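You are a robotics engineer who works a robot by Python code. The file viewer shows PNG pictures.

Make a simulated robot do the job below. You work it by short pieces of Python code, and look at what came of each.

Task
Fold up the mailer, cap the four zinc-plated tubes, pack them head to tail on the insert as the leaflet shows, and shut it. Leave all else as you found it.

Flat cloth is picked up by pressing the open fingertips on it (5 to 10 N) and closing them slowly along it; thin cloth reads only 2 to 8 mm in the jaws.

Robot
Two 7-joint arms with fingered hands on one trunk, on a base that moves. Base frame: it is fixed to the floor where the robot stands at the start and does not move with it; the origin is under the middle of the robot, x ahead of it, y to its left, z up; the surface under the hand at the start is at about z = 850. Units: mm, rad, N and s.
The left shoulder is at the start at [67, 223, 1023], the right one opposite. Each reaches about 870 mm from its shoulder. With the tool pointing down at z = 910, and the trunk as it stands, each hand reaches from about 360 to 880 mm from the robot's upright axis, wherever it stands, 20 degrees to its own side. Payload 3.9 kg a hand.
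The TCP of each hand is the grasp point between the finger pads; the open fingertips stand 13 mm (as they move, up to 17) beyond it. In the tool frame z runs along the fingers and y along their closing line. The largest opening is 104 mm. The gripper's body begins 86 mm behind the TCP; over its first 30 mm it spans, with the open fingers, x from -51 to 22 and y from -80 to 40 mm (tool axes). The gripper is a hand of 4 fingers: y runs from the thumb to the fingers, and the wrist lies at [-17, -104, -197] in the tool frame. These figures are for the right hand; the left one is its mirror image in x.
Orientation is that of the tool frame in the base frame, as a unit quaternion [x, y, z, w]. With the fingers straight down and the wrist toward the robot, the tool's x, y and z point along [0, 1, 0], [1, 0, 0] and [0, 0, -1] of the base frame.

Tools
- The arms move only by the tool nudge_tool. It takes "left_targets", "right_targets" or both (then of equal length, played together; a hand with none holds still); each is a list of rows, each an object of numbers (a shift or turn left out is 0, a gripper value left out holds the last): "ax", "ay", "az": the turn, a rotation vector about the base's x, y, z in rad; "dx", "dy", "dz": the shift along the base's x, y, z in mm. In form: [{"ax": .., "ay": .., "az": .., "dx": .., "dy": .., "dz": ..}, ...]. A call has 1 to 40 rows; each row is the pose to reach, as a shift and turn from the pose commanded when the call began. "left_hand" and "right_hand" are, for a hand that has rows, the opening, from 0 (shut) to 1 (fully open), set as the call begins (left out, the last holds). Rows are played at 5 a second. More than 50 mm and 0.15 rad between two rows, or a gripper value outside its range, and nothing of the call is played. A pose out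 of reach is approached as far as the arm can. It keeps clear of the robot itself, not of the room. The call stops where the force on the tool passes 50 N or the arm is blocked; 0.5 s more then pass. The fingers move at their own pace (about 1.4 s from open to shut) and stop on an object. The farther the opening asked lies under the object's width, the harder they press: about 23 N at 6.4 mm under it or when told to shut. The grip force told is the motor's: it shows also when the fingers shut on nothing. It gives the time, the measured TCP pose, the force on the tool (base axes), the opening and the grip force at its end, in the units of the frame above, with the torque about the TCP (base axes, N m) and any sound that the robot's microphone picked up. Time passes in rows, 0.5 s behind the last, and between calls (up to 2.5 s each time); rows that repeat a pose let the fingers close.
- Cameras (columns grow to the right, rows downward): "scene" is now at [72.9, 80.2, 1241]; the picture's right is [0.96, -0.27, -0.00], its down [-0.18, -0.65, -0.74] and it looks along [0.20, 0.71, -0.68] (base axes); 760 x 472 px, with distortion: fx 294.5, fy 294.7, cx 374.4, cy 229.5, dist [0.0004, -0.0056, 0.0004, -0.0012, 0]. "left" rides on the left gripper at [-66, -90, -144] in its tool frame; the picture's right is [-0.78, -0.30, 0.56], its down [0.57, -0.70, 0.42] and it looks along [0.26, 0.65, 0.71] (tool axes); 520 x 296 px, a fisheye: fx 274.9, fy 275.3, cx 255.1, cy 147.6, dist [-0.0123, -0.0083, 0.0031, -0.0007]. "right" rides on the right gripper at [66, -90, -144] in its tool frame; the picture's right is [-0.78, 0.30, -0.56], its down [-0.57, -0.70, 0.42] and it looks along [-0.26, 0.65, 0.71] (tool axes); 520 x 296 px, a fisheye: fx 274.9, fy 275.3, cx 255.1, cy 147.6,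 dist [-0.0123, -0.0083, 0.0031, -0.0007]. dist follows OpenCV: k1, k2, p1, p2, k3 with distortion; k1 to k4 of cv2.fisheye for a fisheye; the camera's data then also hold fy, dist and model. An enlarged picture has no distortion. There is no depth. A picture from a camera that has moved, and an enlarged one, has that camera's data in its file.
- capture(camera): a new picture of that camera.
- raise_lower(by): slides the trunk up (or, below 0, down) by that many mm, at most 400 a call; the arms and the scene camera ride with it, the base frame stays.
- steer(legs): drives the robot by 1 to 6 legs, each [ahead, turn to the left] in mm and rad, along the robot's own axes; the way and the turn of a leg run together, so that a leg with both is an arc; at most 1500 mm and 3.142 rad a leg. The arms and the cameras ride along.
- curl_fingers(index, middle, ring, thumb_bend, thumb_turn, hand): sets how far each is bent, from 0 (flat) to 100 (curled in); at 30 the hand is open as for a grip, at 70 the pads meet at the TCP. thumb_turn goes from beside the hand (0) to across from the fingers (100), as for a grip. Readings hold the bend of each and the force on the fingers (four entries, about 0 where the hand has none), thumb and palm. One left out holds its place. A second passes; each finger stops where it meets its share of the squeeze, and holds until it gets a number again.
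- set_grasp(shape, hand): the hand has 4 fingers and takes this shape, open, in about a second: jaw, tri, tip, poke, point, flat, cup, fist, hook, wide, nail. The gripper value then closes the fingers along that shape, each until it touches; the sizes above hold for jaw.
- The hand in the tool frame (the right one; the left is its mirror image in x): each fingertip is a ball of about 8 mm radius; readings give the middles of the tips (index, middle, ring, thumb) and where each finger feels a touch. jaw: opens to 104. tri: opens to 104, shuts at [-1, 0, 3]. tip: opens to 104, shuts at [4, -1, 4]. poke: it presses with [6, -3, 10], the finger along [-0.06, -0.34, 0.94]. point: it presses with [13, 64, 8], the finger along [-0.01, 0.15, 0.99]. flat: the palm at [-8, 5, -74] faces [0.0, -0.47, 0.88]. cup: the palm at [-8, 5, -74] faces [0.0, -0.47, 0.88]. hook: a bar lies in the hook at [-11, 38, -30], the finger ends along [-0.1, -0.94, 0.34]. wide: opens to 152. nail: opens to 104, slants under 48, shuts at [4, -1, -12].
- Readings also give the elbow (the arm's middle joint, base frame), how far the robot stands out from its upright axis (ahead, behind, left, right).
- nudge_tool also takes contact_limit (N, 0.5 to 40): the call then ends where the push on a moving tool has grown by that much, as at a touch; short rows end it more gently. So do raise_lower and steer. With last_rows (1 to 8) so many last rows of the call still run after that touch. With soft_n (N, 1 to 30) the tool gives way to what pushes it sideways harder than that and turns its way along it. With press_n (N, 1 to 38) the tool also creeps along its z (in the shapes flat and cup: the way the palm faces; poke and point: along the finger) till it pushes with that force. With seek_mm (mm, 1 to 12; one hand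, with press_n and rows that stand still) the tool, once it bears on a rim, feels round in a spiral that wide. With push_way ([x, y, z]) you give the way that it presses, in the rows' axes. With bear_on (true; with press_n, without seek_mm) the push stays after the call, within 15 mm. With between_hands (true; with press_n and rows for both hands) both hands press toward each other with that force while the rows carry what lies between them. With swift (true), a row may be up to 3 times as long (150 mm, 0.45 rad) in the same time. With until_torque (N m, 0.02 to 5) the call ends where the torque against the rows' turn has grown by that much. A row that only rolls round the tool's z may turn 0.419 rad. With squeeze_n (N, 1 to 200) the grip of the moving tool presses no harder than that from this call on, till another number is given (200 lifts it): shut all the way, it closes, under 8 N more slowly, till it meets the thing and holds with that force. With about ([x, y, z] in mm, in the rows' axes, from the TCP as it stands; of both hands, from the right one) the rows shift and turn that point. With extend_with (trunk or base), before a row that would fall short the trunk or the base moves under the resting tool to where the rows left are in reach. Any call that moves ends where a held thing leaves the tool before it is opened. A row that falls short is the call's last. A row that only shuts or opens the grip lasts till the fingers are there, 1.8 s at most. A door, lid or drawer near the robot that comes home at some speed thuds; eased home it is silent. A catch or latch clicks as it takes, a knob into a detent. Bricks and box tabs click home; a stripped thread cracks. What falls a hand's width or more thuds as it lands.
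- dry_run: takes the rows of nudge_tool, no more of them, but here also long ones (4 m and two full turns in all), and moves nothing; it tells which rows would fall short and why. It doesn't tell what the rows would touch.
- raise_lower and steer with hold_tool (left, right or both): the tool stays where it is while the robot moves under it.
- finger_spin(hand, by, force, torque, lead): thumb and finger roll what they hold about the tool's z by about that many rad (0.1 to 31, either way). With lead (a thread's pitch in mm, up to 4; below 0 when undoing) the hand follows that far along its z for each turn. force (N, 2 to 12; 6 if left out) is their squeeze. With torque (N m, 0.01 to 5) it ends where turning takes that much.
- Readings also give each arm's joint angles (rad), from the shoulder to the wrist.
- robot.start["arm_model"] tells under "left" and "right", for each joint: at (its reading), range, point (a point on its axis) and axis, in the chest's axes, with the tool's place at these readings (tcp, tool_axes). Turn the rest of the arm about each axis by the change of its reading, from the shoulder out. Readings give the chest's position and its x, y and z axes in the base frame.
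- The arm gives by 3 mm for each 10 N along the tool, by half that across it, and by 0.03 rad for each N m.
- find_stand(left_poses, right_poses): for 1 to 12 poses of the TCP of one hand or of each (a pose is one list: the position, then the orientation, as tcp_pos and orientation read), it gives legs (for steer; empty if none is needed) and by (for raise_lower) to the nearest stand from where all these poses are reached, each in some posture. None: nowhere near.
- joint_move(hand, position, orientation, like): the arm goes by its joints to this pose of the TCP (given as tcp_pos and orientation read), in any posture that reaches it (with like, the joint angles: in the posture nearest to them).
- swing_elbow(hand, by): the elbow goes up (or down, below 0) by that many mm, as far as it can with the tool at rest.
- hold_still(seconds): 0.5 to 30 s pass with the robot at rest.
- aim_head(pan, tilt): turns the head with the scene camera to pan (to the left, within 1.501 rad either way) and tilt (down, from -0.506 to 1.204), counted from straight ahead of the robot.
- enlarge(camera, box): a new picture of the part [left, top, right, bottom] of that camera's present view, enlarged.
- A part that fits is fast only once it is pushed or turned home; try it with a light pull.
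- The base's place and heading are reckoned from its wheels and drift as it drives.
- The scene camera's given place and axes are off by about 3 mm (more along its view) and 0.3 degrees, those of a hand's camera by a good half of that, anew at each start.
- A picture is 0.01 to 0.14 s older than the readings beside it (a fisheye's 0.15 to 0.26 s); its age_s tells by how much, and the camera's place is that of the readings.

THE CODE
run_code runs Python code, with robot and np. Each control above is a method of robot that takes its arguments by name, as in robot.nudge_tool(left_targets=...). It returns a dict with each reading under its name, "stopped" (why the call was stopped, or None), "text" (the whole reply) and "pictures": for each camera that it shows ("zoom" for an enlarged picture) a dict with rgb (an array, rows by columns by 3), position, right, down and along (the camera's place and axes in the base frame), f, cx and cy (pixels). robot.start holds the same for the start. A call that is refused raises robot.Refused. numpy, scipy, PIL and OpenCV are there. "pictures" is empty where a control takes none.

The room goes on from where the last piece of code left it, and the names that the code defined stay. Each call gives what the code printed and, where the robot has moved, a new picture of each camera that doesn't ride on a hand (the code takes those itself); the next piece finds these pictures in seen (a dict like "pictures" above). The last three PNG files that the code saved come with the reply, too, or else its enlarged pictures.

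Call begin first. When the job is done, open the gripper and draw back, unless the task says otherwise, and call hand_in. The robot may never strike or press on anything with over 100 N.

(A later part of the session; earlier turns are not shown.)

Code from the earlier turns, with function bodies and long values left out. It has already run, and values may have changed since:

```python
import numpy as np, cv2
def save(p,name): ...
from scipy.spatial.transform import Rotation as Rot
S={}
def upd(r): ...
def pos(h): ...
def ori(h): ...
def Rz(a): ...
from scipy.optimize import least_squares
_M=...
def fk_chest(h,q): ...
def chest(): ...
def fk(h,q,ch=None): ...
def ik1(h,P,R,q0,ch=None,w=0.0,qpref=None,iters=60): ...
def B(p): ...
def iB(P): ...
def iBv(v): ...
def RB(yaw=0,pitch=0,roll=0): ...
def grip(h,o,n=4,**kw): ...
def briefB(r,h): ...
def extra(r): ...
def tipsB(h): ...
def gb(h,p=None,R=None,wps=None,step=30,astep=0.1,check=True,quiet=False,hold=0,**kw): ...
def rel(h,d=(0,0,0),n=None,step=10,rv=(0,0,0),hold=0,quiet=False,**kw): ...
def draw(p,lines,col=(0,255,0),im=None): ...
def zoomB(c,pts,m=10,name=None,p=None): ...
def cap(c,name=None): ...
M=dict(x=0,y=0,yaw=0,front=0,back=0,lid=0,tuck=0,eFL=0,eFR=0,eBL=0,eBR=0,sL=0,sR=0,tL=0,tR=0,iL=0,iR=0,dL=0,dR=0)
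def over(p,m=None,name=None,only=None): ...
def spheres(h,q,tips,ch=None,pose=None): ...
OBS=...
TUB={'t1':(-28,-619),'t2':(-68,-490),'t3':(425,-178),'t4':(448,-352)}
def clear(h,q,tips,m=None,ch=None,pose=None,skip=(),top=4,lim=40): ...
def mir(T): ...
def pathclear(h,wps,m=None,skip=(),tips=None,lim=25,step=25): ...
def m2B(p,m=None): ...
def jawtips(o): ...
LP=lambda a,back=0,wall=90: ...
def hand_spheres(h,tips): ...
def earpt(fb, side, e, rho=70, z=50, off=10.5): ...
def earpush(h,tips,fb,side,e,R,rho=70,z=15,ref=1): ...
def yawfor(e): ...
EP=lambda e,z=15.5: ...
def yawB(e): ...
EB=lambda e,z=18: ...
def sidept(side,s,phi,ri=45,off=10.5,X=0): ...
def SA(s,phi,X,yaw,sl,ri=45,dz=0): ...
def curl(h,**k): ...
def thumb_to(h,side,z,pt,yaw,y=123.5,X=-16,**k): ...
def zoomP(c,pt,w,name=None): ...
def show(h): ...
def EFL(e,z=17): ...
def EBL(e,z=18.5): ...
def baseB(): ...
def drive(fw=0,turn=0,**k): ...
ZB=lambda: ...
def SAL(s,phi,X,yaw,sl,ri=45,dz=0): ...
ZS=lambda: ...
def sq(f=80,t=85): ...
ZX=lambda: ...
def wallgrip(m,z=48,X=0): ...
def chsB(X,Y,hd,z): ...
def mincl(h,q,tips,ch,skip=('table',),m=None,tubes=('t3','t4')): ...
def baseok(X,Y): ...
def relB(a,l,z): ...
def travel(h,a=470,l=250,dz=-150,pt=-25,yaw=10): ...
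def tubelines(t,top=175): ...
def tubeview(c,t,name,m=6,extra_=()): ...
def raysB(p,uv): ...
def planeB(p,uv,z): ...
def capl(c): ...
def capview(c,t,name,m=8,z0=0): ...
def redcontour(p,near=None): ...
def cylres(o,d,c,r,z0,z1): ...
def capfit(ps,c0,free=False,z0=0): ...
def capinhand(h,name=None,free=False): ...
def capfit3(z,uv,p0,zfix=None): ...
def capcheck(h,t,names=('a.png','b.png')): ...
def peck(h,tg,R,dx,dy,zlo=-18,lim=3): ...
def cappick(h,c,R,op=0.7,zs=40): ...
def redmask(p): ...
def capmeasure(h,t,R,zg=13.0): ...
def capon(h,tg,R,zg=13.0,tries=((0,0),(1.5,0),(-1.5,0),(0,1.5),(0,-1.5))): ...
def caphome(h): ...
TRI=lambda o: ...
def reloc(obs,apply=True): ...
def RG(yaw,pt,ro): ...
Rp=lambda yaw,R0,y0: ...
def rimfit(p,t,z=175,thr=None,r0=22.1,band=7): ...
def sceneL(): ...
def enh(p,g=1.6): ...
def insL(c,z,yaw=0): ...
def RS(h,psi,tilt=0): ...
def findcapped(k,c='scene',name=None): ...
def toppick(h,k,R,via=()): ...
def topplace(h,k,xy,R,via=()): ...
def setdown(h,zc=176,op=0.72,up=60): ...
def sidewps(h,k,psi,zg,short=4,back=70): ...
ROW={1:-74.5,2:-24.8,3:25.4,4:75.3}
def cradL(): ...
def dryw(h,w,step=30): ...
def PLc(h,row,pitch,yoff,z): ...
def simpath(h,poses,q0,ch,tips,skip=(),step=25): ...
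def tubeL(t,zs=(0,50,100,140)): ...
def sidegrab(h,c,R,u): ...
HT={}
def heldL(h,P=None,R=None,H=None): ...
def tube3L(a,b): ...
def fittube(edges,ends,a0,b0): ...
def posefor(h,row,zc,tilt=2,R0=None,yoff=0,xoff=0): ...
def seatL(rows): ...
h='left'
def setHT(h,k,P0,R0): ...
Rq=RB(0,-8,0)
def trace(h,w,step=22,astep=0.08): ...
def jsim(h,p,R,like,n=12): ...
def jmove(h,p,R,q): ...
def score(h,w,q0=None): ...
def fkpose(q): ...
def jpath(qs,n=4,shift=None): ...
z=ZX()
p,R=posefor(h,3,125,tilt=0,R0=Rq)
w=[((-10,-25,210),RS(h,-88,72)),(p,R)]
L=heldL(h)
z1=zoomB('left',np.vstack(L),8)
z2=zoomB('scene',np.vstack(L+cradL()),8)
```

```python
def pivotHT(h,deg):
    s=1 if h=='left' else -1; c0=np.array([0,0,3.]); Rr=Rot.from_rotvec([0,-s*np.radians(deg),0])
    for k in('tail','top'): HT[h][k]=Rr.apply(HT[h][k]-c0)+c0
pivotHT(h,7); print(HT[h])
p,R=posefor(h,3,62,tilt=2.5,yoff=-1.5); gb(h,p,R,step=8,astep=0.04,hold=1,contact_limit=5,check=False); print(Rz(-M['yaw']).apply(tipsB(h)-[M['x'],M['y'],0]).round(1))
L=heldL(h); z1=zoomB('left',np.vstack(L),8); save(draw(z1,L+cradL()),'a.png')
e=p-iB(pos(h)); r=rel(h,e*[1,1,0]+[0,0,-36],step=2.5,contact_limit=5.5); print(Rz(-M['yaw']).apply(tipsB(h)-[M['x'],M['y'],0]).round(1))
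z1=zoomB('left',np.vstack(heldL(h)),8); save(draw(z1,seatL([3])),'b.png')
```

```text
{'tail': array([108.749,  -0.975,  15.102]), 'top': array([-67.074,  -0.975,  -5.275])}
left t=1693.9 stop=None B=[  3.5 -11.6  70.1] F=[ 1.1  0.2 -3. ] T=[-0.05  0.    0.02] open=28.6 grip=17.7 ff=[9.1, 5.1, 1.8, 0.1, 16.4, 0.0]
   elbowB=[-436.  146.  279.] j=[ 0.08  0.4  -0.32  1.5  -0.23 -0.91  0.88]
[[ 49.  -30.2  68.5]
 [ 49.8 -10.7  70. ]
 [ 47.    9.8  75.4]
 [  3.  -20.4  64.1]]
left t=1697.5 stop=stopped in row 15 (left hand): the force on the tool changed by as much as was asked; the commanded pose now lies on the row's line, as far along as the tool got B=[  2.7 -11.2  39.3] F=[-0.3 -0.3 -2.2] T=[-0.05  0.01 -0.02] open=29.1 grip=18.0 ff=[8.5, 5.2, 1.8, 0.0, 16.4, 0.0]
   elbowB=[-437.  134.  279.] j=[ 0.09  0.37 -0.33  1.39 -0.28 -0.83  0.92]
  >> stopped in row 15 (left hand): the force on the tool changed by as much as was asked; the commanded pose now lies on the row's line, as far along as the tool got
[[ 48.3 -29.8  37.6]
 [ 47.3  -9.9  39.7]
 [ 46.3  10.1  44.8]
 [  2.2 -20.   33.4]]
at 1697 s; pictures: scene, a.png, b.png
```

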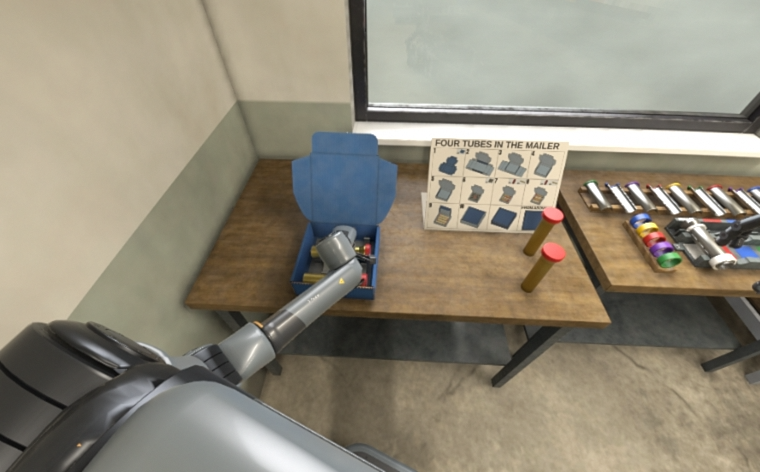

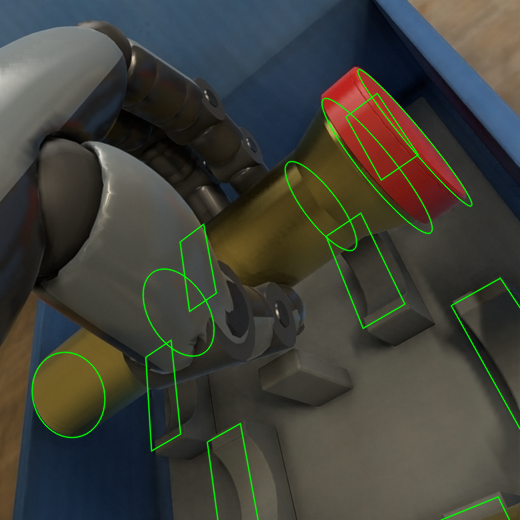

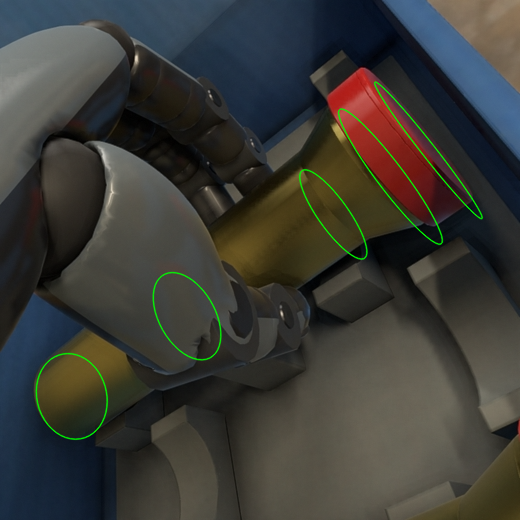

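```python
def seat(h,n=6,sq=8):
    grip(h,0,n=2,squeeze_n=sq)
    for i in range(n):
        r=rel(h,(0,0,-2),n=2,hold=2,quiet=True); F=iBv(S[h+'_ft_force']); print(iB(pos(h)).round(1),F.round(1),iBv(S[h+'_torque']).round(2),S[h+'_finger forces'],S[h+'_opening'])
        if F[2]>1.5 or abs(F[0])>4: break
seat(h)
z1=zoomB('left',np.vstack(heldL(h)),8); save(draw(z1,seatL([3])),'a.png')
```

```text
[  1.8 -11.5  38.1] [-1.1  0.2 -1.1] [ 0.03  0.04 -0.04] [3.4, 2.3, 1.0, 0.0, 7.9, 0.0] 28.5
[  1.2 -11.1  37.3] [-1.9  0.5  0.4] [ 0.03 -0.02 -0.09] [3.2, 2.3, 1.1, 0.0, 8.7, 0.1] 28.4
[  1.9 -10.6  35.3] [-3.1  0.7  2.7] [ 0.02  0.01 -0.05] [3.2, 2.3, 1.0, 0.0, 8.6, 0.0] 28.9
at 1701 s; pictures: scene, a.png
```

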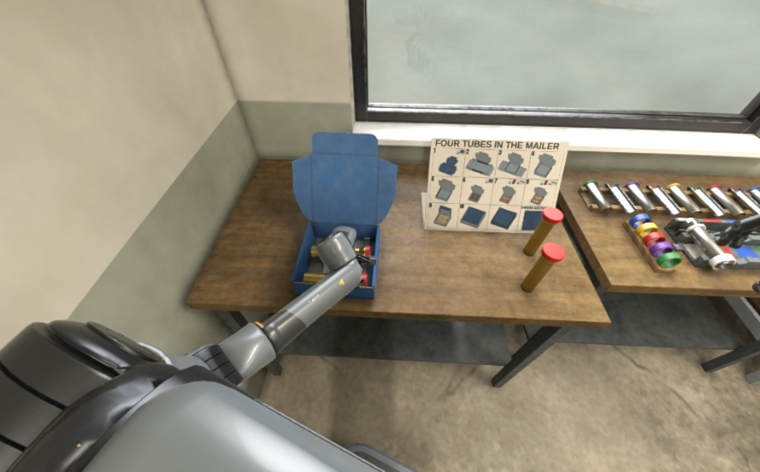

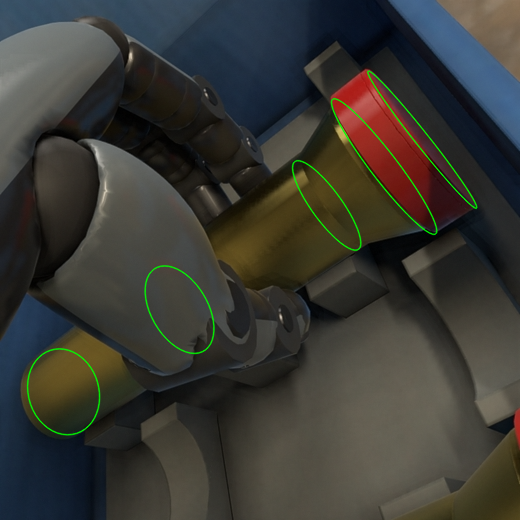

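```python
rel(h,(-1,0,1.5),n=1,hold=1,quiet=True); r=grip(h,0.43,n=5); extra(r); briefB(r,h)
r=rel(h,(-2,0,22),step=4,contact_limit=4); r=rel(h,(0,0,70),step=15,quiet=True); HT.pop(h)
gb(h,(-70,130,260),RB(-15,0,0),step=30)
z2=ZX(); save(draw(z2,seatL([1,3])+cradL()),'b.png'); save(z2,'a.png')
```

```text
left t=1704.7 stop=None B=[  1.8 -13.3  36.8] F=[ 0.3 -0.2  0.3] T=[0.   0.02 0.03] open=43.8 grip=0.0 ff=[0.1, 0.1, 0.0, 0.2, 0.0, 0.0]
   elbowB=[-440.  136.  281.] j=[ 0.09  0.37 -0.33  1.38 -0.29 -0.82  0.93]
left t=1706.8 stop=None B=[  0.4 -12.7  56. ] F=[-0.8  0.5 -0.3] T=[ 0.01 -0.05  0.  ] open=43.8 grip=0.1 ff=[0.0, 0.0, 0.1, 0.0, 0.0, 0.0]
   elbowB=[-438.  139.  281.] j=[ 0.07  0.38 -0.32  1.46 -0.26 -0.88  0.9 ]
left t=1710.8 stop=None B=[-68.4 133.5 262.4] F=[-0.7 -0.9  0.6] T=[0.   0.   0.01] open=43.8 grip=0.1 ff=[0.1, 0.0, 0.0, 0.0, 0.0, 0.0]
   elbowB=[-484.  276.  352.] j=[-0.25  0.79  0.25  2.17  0.71 -1.29  0.29]
at 1711 s; pictures: scene, b.png, a.png
```

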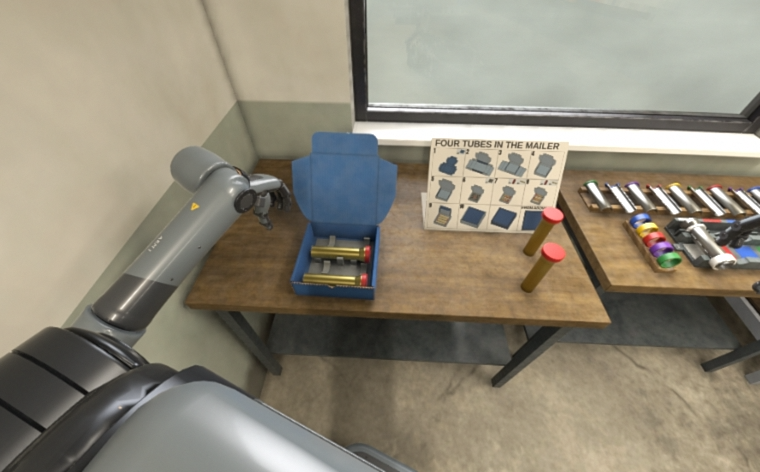

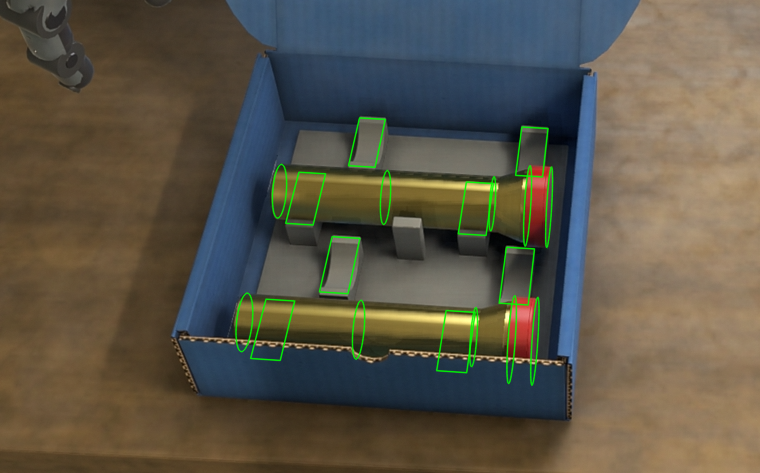

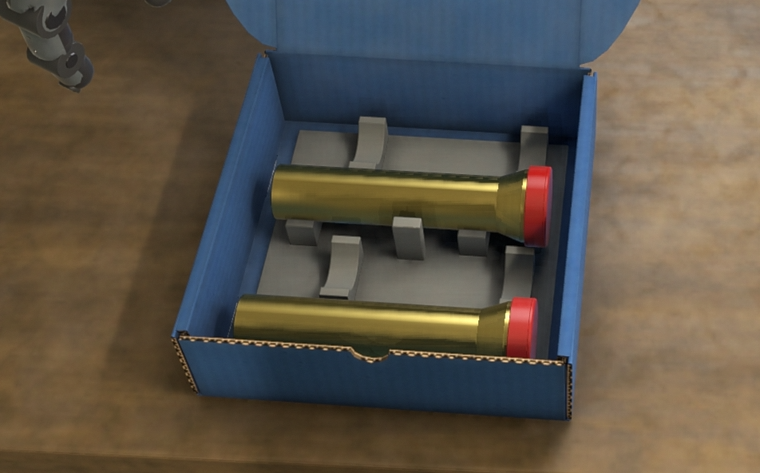

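```python
r=upd(robot.swing_elbow(hand='left',by=-70)); briefB(r,'left')
drive(0,23,hold_tool='left'); briefB(S,'left'); print(S['stands out'],iB(pos('right')).round())
gb('left',(-90,200,240),RB(-10,0,0),step=30)
upd(robot.aim_head(pan=0.0,tilt=0.85)); z=ZX(); save(z,'a.png')
h='right'; TUB['s']=(-80,-300)
for psi in(55,70,85):
    R,c,u=sidewps(h,'s',psi,108); Rq=RB(0,-10,0); print(psi)
    simpath(h,[(c-u*30+[0,0,150],RB(25,-3,0)),(c-u*65+[0,0,120],R),(c-u*45,R),(c,R),(c+[0,0,70],RS(h,psi,10)),((-60,-170,200),RS(h,85,50)),(m2B((ROW[2],20,130)),Rq),(m2B((ROW[2],20,45)),Rq)],[0.3,0.4,-0.3,2,0.4,-1.4,0.2],chest(),jawtips(40),skip=('s',))
TUB.pop('s')
```

```text
left t=1712.1 stop=None B=[-69.2 133.2 261.4] F=[-0.6 -0.2  0.1] T=[ 0.04 -0.01  0.  ] open=43.8 grip=0.1 ff=[0.0, 0.1, 0.0, 0.1, 0.1, 0.1]
   elbowB=[-471.  177.  286.] j=[-0.06  0.4   0.36  2.14  0.5  -1.53 -0.  ]
drive 0 23 None [-665.2 -122.1    3.6]
left t=1716.5 stop=None B=[-72.9 140.6 261.3] F=[ 0.3  0.5 -0.8] T=[ 0.01 -0.04  0.02] open=43.8 grip=0.0 ff=[0.0, 0.0, 0.0, 0.0, 0.1, 0.1]
   elbowB=[-485.  197.  301.] j=[ 0.34  0.34 -0.13  1.86  0.42 -1.48  0.04]
[701.0, 240.0, 374.0, 491.0] [ -12. -494.  363.]
left t=1717.7 stop=None B=[-91.1 199.2 240.1] F=[ 0.6  0.5 -0.4] T=[ 0.01 -0.01 -0.01] open=43.8 grip=0.1 ff=[0.0, 0.1, 0.1, 0.0, 0.1, 0.1]
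   elbowB=[-513.  215.  297.] j=[ 0.24  0.38 -0.04  1.88  0.45 -1.42 -0.  ]
55
 start [ 0.1  0.5 -0.1  2.1  0.6 -1.4  0. ] 0.0
   [-0.3 -0.2  0.4  2.   1.4 -0.8  0.1] mg 0.19 0.0 (999,)
   [-0.1 -0.2  0.6  1.5  1.7 -0.9 -0.3] mg 0.2 0.0 (999,)
   [-0.  -0.2  0.5  1.5  1.7 -0.8 -0.4] mg 0.19 0.0 (999,)
   [-0.2 -0.2  0.3  1.9  1.1 -0.7  0.2] mg 0.16 0.0 (999,)
   [ 0.1 -0.2 -0.   1.8  0.3 -1.1  0.4] mg 0.17 0.0 (999,)
   [ 0.5 -0.4 -0.5  0.9 -0.8 -1.   1. ] mg 0.02 0.001 (999,)
   [ 0.6 -0.4 -0.5  0.5 -0.8 -0.8  1.4] mg 0.03 0.0 (24, 'floor', 'thumb_t')
70
 start [ 0.1  0.5 -0.1  2.1  0.6 -1.4  0. ] 0.0
   [-0.1 -0.   0.5  1.8  1.5 -1.1  0.1] mg 0.37 0.0 (999,)
   [ 0.1 -0.   0.6  1.3  1.7 -1.1 -0.3] mg 0.36 0.0 (999,)
   [ 0.1 -0.1  0.6  1.3  1.6 -1.1 -0.3] mg 0.33 0.0 (999,)
   [-0.1 -0.1  0.4  1.7  1.3 -1.   0.1] mg 0.3 0.0 (999,)
   [ 0.1 -0.1 -0.1  1.8  0.3 -1.1  0.5] mg 0.27 0.0 (999,)
   [ 0.5 -0.4 -0.5  0.9 -0.8 -1.   1. ] mg 0.02 0.001 (999,)
   [ 0.6 -0.4 -0.5  0.5 -0.8 -0.8  1.4] mg 0.03 0.0 (24, 'floor', 'thumb_t')
85
 start [ 0.2  0.5 -0.1  2.   0.6 -1.4  0. ] 0.0
   [ 0.1  0.1  0.6  1.5  1.6 -1.3  0.1] mg 0.48 0.001 (56, 't1', 'palm')
   [ 0.3  0.2  0.6  0.9  1.7 -1.4 -0.3] mg 0.55 0.0 (52, 'table', 'w7')
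   [ 0.2  0.1  0.6  1.   1.6 -1.3 -0.3] mg 0.5 0.0 (49, 'table', 'w6')
   [ 0.1  0.1  0.4  1.5  1.4 -1.2  0. ] mg 0.46 0.0 (999,)
   [ 0.1 -0.1 -0.1  1.8  0.3 -1.1  0.5] mg 0.32 0.0 (999,)
   [ 0.5 -0.4 -0.5  0.9 -0.7 -1.   1.1] mg 0.04 0.0 (999,)
   [ 0.6 -0.3 -0.6  0.5 -0.8 -0.8  1.4] mg 0.05 0.0 (24, 'floor', 'thumb_t')
at 1719 s; pictures: scene, a.png
```

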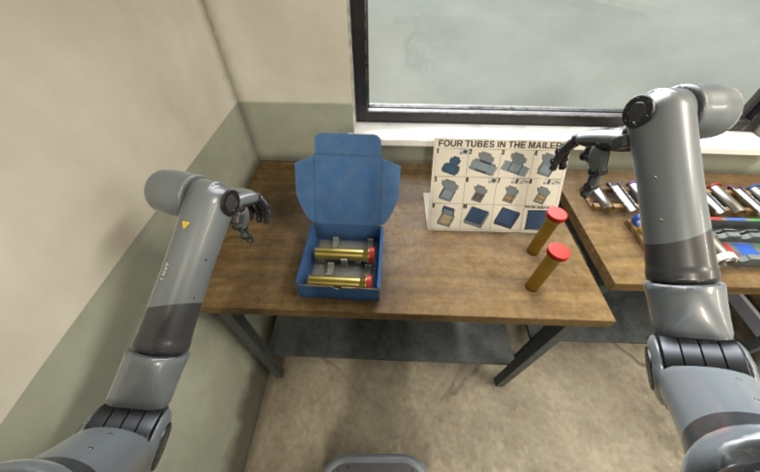

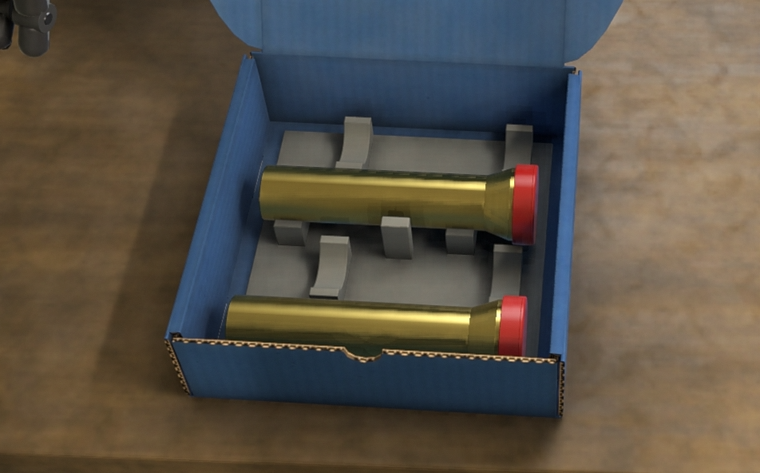

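```python
import inspect
print(M,TUB,baseB())
reloc([(m2B((96.3,-81.5,25)),z,533,125),(m2B((96.3,49,25)),z,345,117),(m2B((-3.8,49,25)),z,321,236),(m2B((-3.8,-81.5,25)),z,522,246)])
```

```text
{'x': -23.1, 'y': 10.1, 'yaw': -0.3, 'front': 90, 'back': 90, 'lid': -22, 'tuck': 0, 'eFL': 90, 'eFR': 89, 'eBL': 90, 'eBR': 89.5, 'sL': 90, 'sR': 90, 'tL': 90, 'tR': 90, 'iL': 90, 'iR': 90, 'dL': -0.6, 'dR': -17.2, 'tilt': 0} {'t1': (np.float64(-64.73), np.float64(-545.33)), 't2': (np.float64(67.74), np.float64(-586.6))} [-665.2 -122.1    3.6]
reloc [-665.2 -122.1    3.6] -> [-666.  -120.6    3. ] res [[-0.6, 0.1], [-0.0, 0.1], [0.2, 0.1], [0.4, -0.3]]
at 1719 s; pictures: none, as the robot has not moved
```

```python
p=cap('scene'); save(cv2.resize(draw(p,sceneL()),None,fx=2,fy=2,interpolation=cv2.INTER_CUBIC),'a.png')
save(over(z),'b.png')
print(S['text'] if 'text' in S else list(S.keys()))
for hh in ('left','right'): print(hh,S[hh+'_joint angles'],_M[hh]['rg'].round(2).tolist())
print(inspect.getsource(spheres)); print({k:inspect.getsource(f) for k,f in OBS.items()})
```

```text
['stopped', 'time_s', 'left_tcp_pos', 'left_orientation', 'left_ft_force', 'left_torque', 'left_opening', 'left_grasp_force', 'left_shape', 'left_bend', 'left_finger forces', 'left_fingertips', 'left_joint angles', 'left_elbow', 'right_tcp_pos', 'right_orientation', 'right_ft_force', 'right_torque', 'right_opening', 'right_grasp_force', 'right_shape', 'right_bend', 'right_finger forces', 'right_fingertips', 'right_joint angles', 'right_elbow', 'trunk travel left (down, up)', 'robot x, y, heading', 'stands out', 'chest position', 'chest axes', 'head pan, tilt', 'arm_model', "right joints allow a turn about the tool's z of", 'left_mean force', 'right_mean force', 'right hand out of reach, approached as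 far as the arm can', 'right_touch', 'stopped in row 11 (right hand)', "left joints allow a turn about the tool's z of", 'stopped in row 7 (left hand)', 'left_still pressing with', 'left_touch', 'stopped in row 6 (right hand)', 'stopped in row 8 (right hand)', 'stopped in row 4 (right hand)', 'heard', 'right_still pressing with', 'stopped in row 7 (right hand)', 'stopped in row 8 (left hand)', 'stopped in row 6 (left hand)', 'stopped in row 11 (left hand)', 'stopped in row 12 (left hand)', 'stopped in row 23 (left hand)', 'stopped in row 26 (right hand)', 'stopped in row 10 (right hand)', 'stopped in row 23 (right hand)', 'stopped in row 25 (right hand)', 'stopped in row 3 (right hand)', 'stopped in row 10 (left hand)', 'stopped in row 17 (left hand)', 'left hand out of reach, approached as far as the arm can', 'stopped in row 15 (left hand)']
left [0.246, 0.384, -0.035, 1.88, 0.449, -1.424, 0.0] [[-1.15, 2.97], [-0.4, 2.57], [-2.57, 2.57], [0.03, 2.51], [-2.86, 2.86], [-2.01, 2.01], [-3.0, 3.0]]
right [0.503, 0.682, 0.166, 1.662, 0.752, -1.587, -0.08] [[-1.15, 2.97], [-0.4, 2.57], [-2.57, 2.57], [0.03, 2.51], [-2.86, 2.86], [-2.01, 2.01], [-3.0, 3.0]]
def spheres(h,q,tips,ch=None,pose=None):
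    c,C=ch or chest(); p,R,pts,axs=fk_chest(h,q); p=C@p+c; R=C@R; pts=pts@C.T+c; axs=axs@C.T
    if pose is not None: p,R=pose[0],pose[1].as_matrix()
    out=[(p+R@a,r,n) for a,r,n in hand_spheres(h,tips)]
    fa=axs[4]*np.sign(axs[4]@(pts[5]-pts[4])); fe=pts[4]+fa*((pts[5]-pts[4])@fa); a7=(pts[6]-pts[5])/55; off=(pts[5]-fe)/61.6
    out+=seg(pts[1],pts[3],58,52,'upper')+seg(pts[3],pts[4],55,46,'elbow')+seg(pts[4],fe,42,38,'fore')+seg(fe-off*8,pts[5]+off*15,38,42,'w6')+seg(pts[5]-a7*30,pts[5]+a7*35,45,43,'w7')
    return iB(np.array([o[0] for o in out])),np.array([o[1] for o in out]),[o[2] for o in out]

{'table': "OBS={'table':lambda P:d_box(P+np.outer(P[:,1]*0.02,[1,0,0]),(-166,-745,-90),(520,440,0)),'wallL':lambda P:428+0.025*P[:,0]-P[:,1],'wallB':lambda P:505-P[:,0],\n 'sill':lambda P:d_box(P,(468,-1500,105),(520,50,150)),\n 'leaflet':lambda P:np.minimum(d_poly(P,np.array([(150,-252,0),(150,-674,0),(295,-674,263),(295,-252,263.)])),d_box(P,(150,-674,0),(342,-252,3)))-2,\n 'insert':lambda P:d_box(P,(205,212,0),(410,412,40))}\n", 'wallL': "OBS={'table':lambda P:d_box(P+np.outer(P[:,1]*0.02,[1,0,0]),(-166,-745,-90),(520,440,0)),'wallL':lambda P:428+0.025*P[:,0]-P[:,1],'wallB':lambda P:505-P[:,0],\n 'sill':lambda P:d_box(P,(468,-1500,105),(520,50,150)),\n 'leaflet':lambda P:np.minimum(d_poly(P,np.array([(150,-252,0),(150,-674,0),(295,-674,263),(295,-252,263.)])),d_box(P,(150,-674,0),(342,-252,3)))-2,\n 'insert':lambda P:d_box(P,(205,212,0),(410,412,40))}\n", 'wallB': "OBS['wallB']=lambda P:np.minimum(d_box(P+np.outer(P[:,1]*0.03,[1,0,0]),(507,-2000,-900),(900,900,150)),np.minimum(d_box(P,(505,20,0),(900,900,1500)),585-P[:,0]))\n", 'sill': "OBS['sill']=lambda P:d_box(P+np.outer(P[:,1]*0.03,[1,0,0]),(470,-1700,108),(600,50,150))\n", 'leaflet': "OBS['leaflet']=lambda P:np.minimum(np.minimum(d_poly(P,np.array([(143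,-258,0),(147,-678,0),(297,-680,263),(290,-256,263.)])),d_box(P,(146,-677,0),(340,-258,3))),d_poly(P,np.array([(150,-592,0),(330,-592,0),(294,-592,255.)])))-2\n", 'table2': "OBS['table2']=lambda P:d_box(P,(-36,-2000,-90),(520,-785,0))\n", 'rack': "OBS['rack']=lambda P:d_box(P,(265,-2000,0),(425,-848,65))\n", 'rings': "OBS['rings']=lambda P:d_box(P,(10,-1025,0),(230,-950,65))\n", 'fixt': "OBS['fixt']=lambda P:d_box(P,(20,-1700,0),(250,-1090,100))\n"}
at 1719 s; pictures: a.png, b.png
```

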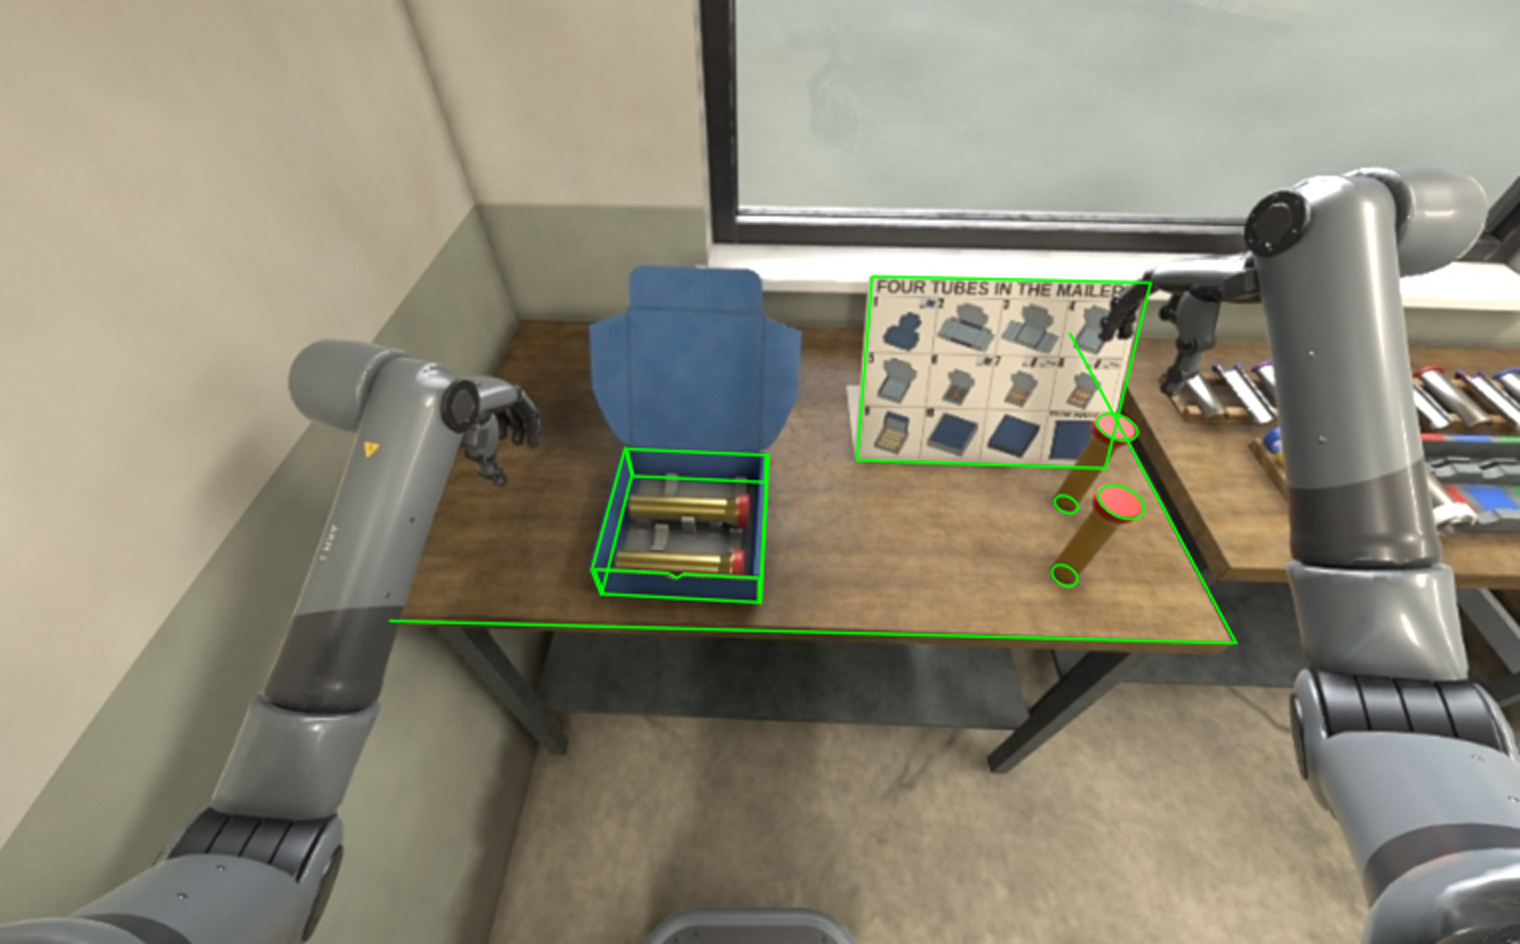

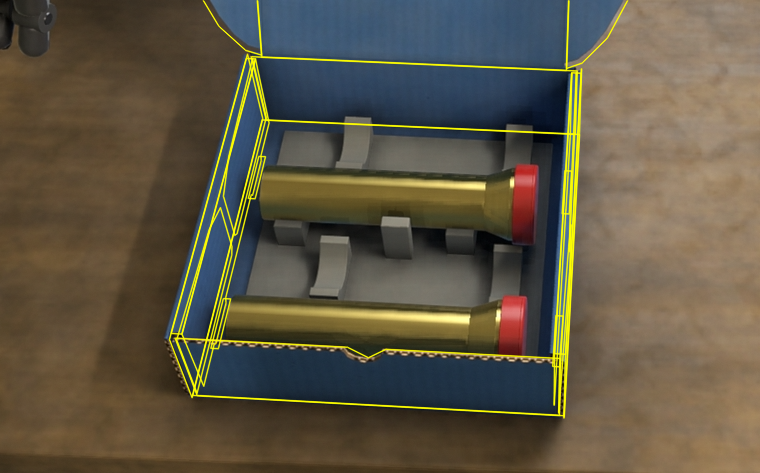

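```python
h='right'
print(S['stands out'],S['trunk travel left (down, up)'],iB(chest()[0]).round())
JT=jawtips if not callable(jawtips) else None
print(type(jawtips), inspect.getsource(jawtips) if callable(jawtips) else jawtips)
rg=_M[h]['rg']
def bestq(h,p,R,ch,seeds):
    out=[]
    for q0 in seeds:
        q,e=ik1(h,B(p),R,q0,ch,qpref=np.array(q0))
        if e<0.005: out.append((np.minimum(q-rg[:,0],rg[:,1]-q).min(),q))
    return max(out,key=lambda a:a[0]) if out else (-1,None)
seeds=[[0.5,0.3,-0.3,1.3,0.3,-1.3,0],[0.7,0.5,-0.8,1.3,0.8,-1.3,0],[0.7,0.5,0.8,1.3,-0.5,-1.3,0],[0.5,0.2,0.4,1.3,0,-1.3,0]]
for X,Y,hd,zs in [(-666,-120,3,550),(-570,-115,3,550),(-570,-115,3,480),(-570,-115,15,480),(-570,-90,15,480),(-590,-100,20,480),(-590,-100,20,520),(-600,-60,15,500)]:
    ch=chsB(X,Y,hd,zs); o=[]
    for row,pt in((2,-10),(4,-22)):
        m,q=bestq(h,m2B((ROW[row],15,45)),RB(0,pt,0),ch,seeds); o.append((round(m,2),None if q is None else q.round(1).tolist()))
    print((X,Y,hd,zs),o)
```

```text
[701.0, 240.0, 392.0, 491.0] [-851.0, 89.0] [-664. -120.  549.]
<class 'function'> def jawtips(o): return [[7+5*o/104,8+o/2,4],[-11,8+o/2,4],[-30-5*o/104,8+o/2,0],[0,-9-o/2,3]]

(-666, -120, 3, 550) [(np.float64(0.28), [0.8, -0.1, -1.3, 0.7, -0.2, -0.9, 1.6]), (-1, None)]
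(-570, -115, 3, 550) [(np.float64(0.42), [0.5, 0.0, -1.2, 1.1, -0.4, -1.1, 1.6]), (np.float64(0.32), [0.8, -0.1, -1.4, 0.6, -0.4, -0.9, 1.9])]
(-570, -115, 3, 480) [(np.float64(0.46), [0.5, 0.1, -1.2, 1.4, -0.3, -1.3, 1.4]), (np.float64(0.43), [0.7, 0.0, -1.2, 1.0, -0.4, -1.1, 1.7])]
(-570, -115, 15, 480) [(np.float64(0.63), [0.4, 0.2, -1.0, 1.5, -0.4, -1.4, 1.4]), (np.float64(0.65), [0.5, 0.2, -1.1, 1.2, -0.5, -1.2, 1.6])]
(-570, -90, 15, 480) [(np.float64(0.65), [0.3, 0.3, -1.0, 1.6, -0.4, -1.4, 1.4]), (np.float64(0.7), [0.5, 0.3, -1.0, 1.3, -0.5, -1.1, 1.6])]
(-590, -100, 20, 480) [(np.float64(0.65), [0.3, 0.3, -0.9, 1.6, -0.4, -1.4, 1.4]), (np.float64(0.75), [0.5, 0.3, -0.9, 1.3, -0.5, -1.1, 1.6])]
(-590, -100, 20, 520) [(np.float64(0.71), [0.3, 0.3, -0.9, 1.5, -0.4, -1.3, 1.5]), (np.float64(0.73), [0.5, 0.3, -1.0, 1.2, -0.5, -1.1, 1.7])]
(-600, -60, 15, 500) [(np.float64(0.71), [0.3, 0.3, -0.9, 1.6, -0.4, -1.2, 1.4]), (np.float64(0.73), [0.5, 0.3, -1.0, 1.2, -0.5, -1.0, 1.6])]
at 1719 s; pictures: none, as the robot has not moved
```

```python
ch=chsB(-590,-100,18,505); T0=dict(TUB); TUB.pop('t1')
for st,psi in (((-70,-300),80),((-50,-280),90),((-70,-300),65)):
    TUB['t1']=st; R,c,u=sidewps(h,'t1',psi,108); TUB.pop('t1')
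    print(st,psi)
    Rd=RB(0,-10,0)
    Rh=Rot.from_rotvec((Rd*R.inv()).as_rotvec()*0.5)*R
    simpath(h,[(c,R),(c+[0,0,100],R),(np.array([-60,-160,230.]),Rh),(m2B((ROW[2],15,170)),Rd),(m2B((ROW[2],15,45)),Rd)],[0.3,0.5,0,1.5,0,-1.1,0],ch,jawtips(35))
TUB.update(T0)
ql=np.array(S['left_joint angles'])
for p in [(-91,199,240),(-30,230,260),(-30,260,280)]:
    q,e=ik1('left',B(p),ori('left'),ql,ch); print(p,q.round(2),round(e,3),iB(fk('left',q,ch)[2][3]).round(),clear('left',q,S['left_fingertips'],M,ch,lim=150))
```

```text
(-70, -300) 80
 start [-0.1 -0.1  1.   1.6  1.6 -1.4 -0.1] 0.0
   [-0.1 -0.2  0.9  2.   1.5 -1.4  0.2] mg 0.21 0.0 (999,)
   [-0.2 -0.4  0.1  2.4  0.3 -1.2  0.2] mg 0.02 0.001 (999,)
   [ 0.  -0.4 -0.4  1.7 -0.9 -1.2  0.7] mg 0.02 0.001 (999,)
   [-0.  -0.3 -0.4  1.4 -0.9 -1.   1. ] mg 0.04 0.0 (24, 'floor', 'thumb_t')
(-50, -280) 90
 start [ 0.  -0.   0.9  1.5  1.5 -1.5 -0.1] 0.0
   [-0.  -0.1  0.9  1.9  1.5 -1.5  0.2] mg 0.31 0.0 (59, 'table', 'w6')
   [-0.2 -0.3  0.2  2.4  0.4 -1.4  0.2] mg 0.06 0.0 (999,)
   [ 0.  -0.4 -0.4  1.7 -0.9 -1.2  0.7] mg 0.02 0.001 (999,)
   [-0.  -0.3 -0.4  1.4 -0.9 -1.   1. ] mg 0.04 0.0 (24, 'floor', 'thumb_t')
(-70, -300) 65
 start [-0.2 -0.3  0.9  1.8  1.6 -1.2 -0.1] 0.0
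   [-0.2 -0.4  0.9  2.2  1.4 -1.2  0.2] mg 0.02 0.001 (999,)
   [-0.4 -0.4 -0.   2.4  0.2 -1.   0.3] mg 0.02 0.001 (999,)
   [ 0.  -0.4 -0.4  1.7 -0.9 -1.2  0.7] mg 0.02 0.001 (999,)
   [-0.  -0.3 -0.4  1.4 -0.9 -1.   1. ] mg 0.04 0.0 (24, 'floor', 'thumb_t')
(-91, 199, 240) [ 0.34  0.28 -0.27  2.01  0.42 -1.56  0.05] 0.0 [-488.  234.  251.] [(127, 'wallL', 'elbow')]
(-30, 230, 260) [ 0.55  0.3  -0.23  1.76  0.5  -1.52  0.01] 0.0 [-436.  251.  285.] [(102, 'wallL', 'w6')]
(-30, 260, 280) [ 0.59  0.35 -0.17  1.74  0.57 -1.55 -0.03] 0.0 [-430.  265.  297.] [(72, 'wallL', 'w6')]
at 1719 s; pictures: none, as the robot has not moved
```

```python
def scan(h,p,R,ch,q0,j3s=(-1.4,-1.0,-0.6,-0.2,0.2,0.6,1.0)):
    rg=_M[h]['rg']; c,C=ch; Pc=C.T@(B(p)-c); Rc=C.T@R.as_matrix()
    for j3 in j3s:
        def f(x):
            q=np.r_[x[:2],j3,x[2:]]; pp,Rr,_,_=fk_chest(h,q); return np.r_[(Pc-pp)/300,Rot.from_matrix(Rc@Rr.T).as_rotvec()]
        x0=np.r_[q0[:2],q0[3:]]; lo=np.r_[rg[:2,0],rg[3:,0]]; hi=np.r_[rg[:2,1],rg[3:,1]]; hi[4]=0.0
        s=least_squares(f,np.clip(x0,lo+.01,hi-.01),bounds=(lo,hi)); q=np.r_[s.x[:2],j3,s.x[2:]]
        if s.cost<1e-5: print('   ',q.round(2),'mg',round(np.minimum(q-rg[:,0],rg[:,1]-q).min(),2),'el',iB(fk(h,q,ch)[2][3]).round())
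TUB['t1']=(-70,-300); R,c,u=sidewps(h,'t1',80,108); TUB.update(T0)
Rd=RB(0,-10,0); Rh=Rot.from_rotvec((Rd*R.inv()).as_rotvec()*0.5)*R
for nm,p,Rr in [('grasp',c,R),('lift',c+[0,0,60],R),('half',np.array([-30,-160,170.]),Rh),('over',m2B((ROW[2],15,150)),Rd),('in',m2B((ROW[2],15,45)),Rd)]:
    print(nm); scan(h,p,Rr,ch,np.array([0.2,0.4,0,1.6,0.5,-1.2,0]))
```

```text
grasp
    [-0.45  0.59  0.2   1.52  2.6  -0.84 -0.48] mg 0.27 el [-501. -475.  284.]
    [-0.32  0.12  0.6   1.61  1.92 -1.13 -0.15] mg 0.52 el [-509. -360.  228.]
    [-0.06 -0.16  1.    1.64  1.54 -1.45 -0.1 ] mg 0.24 el [-461. -270.  215.]
lift
    [-0.56  0.75  0.2   1.72  2.76 -0.71 -0.46] mg 0.1 el [-511. -512.  324.]
    [-0.39  0.11  0.6   1.84  1.87 -1.08  0.03] mg 0.51 el [-529. -362.  233.]
    [-0.07 -0.22  1.    1.87  1.5  -1.47  0.07] mg 0.18 el [-469. -255.  217.]
half
    [-0.15  1.24 -0.6   2.04 -0.45 -0.37  2.45] mg 0.47 el [-377. -547.  393.]
    [-0.34  0.56 -0.2   2.17  0.32 -0.62  1.1 ] mg 0.34 el [-479. -451.  264.]
    [-0.21 -0.31  0.2   2.2   0.42 -1.08  0.2 ] mg 0.09 el [-504. -221.  227.]
over
    [ 0.87  0.68 -1.4   1.9   0.16 -1.55  1.84] mg 0.45 el [-193. -337.  368.]
    [ 0.48  0.43 -1.    1.81 -0.18 -1.56  1.43] mg 0.44 el [-278. -321.  272.]
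    [ 0.12 -0.09 -0.6   1.7  -0.66 -1.35  0.94] mg 0.31 el [-412. -230.  224.]
in
    [ 0.68  0.53 -1.4   1.6  -0.05 -1.37  1.85] mg 0.64 el [-234. -323.  310.]
    [ 0.35  0.32 -1.    1.52 -0.36 -1.31  1.5 ] mg 0.7 el [-321. -309.  246.]
    [ 0.07 -0.07 -0.6   1.44 -0.74 -1.1   1.14] mg 0.33 el [-422. -241.  220.]
at 1719 s; pictures: none, as the robot has not moved
```

```python
gb('left',np.array([-45,210,255.]),ori('left'),step=25)
drive(0,13,hold_tool='both'); print(iB(S['left_elbow']).round(),S['left_joint angles'],S['right_joint angles'])
drive(65,0,hold_tool='both'); print(iB(S['left_elbow']).round(),S['left_joint angles'],S['right_joint angles'])
r=upd(robot.raise_lower(by=-35,hold_tool='both')); print(r['stopped'],iB(chest()[0]).round(),iB(S['left_elbow']).round(),iB(pos('left')).round(),iB(pos('right')).round())
upd(robot.aim_head(pan=-0.3,tilt=0.85))
z=ZX(); save(draw(z,cradL()+seatL([1,3]),im=over(z)),'a.png')
```

```text
left t=1719.8 stop=None B=[-43.7 211.2 257. ] F=[-0.6 -0.4 -0.1] T=[-0.01 -0.02  0.  ] open=43.8 grip=0.0 ff=[0.0, 0.0, 0.0, 0.0, 0.0, 0.1]
   elbowB=[-465.  223.  316.] j=[ 0.4   0.42 -0.02  1.7   0.5  -1.41 -0.03]
drive 0 13 None [-662.9 -122.5   16.6]
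[-475.  220.  343.] [0.635, 0.276, -0.243, 1.473, 0.483, -1.342, -0.037] [0.216, 0.754, 0.513, 1.792, 0.801, -1.646, -0.113]
drive 65 0 None [-606.7 -102.3   16.8]
[-467.  236.  308.] [0.442, 0.284, -0.251, 1.775, 0.433, -1.442, 0.016] [0.056, 0.693, 0.663, 1.986, 0.853, -1.724, -0.134]
None [-602. -101.  514.] [-453.  242.  285.] [-49. 215. 258.] [ -15. -496.  365.]
at 1727 s; pictures: scene, a.png
```

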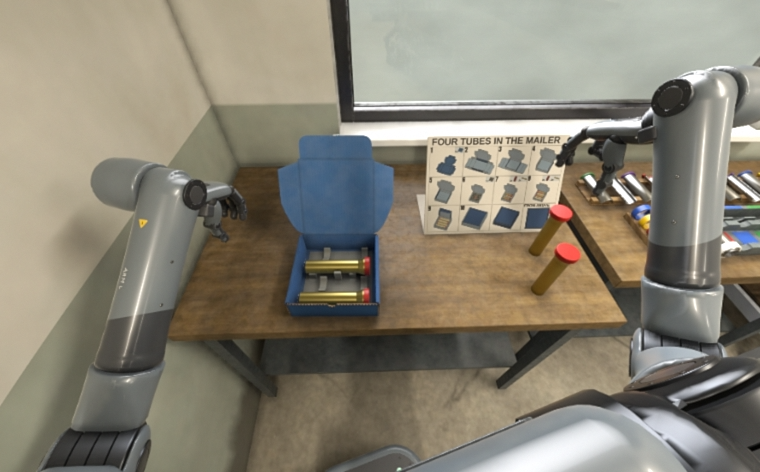

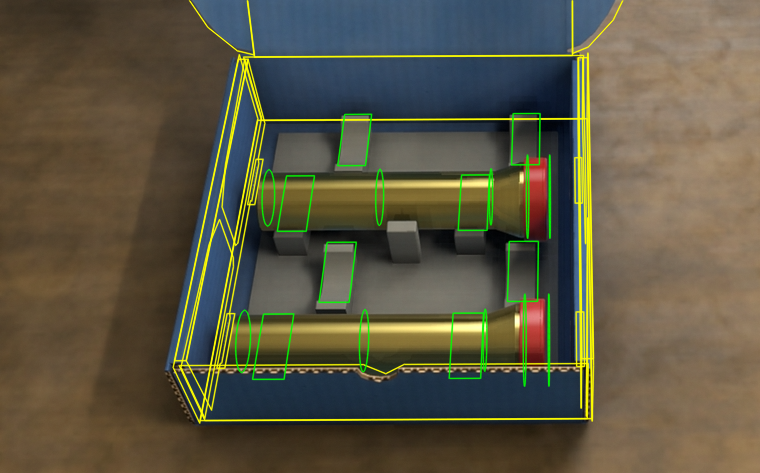

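```python
save(cv2.resize(enh(z['rgb'])[80:330,250:600] if not isinstance(enh(z['rgb']),dict) else z['rgb'][80:330,250:600],None,fx=3,fy=3,interpolation=cv2.INTER_CUBIC),'a.png')
```

```text
Traceback (most recent call last):
  File "code287", line 2, in <module>
    save(cv2.resize(enh(z['rgb'])[80:330,250:600] if not isinstance(enh(z['rgb']),dict) else z['rgb'][80:330,250:600],None,fx=3,fy=3,interpolation=cv2.INTER_CUBIC),'a.png')
                                                                    ~~~^^^^^^^^^^
  File "code229", line 2, in enh
    im=p['rgb'].astype(float); lo,hi=np.percentile(im,1),np.percentile(im,99.7); return (np.clip((im-lo)/(hi-lo),0,1)**0.85*255).astype(np.uint8)
       ~^^^^^^^
IndexError: only integers, slices (`:`), ellipsis (`...`), numpy.newaxis (`None`) and integer or boolean arrays are valid indices
at 1727 s; pictures: none, as the robot has not moved
```

```python
save(cv2.resize(enh(z)[80:330,250:600],None,fx=3,fy=3,interpolation=cv2.INTER_CUBIC),'a.png')
```

```text
at 1727 s; pictures: a.png
```

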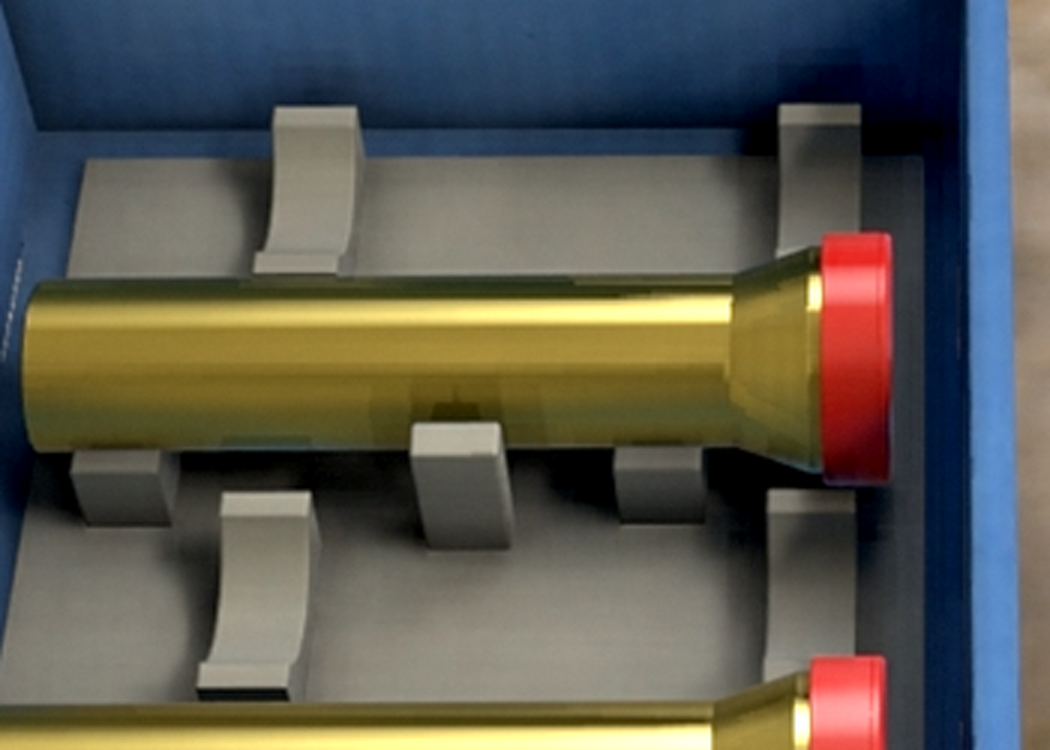

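```python
cv=lambda u,v:(250+(u+.5)/3-.5,80+(v+.5)/3-.5)
reloc([(m2B((96.3,-81.5,25)),z,*cv(860,103)),(m2B((96.3,49,25)),z,*cv(274,107)),(m2B((-3.8,49,25)),z,*cv(222,492)),(m2B((-3.8,-81.5,25)),z,*cv(855,489))])
findcapped('t1',name='a.png'); findcapped('t2',name='b.png')
print((ori(h)*RB(0,0,0).inv()).as_rotvec(degrees=True).round(1))
for yaw in (0,-15,-30):
    R=RB(yaw,0,0); c=np.array([*TUB['t1'],174.]); print(yaw)
    pathclear(h,[(c+[0,0,90],R),(c,R),(np.array([-70,-300,192.]),RB(yaw+20,0,0))],M,lim=60,skip=('t1',))
```

```text
reloc [-606.8 -102.4   16.8] -> [-605.8 -103.4   16.7] res [[-0.2, -0.1], [-0.1, 0.0], [0.0, 0.2], [0.3, -0.0]]
t1 [ -64.7 -545.3] (array([ -63.28, -544.46]), 0.2)
t2 [  67.7 -586.6] (array([  68.91, -585.71]), 0.1)
[ 0.4  0.4 14.3]
0
  path right margin 0.22 err 0.0 q [-0.2  0.2  0.1  2.3  0.3 -1.5 -0. ] []
-15
  path right margin 0.22 err 0.0 q [-0.2  0.2  0.1  2.3  0.1 -1.5  0.2] []
-30
  path right margin 0.24 err 0.0 q [-0.2  0.2 -0.   2.3 -0.1 -1.5  0.5] []
at 1727 s; pictures: a.png, b.png
```

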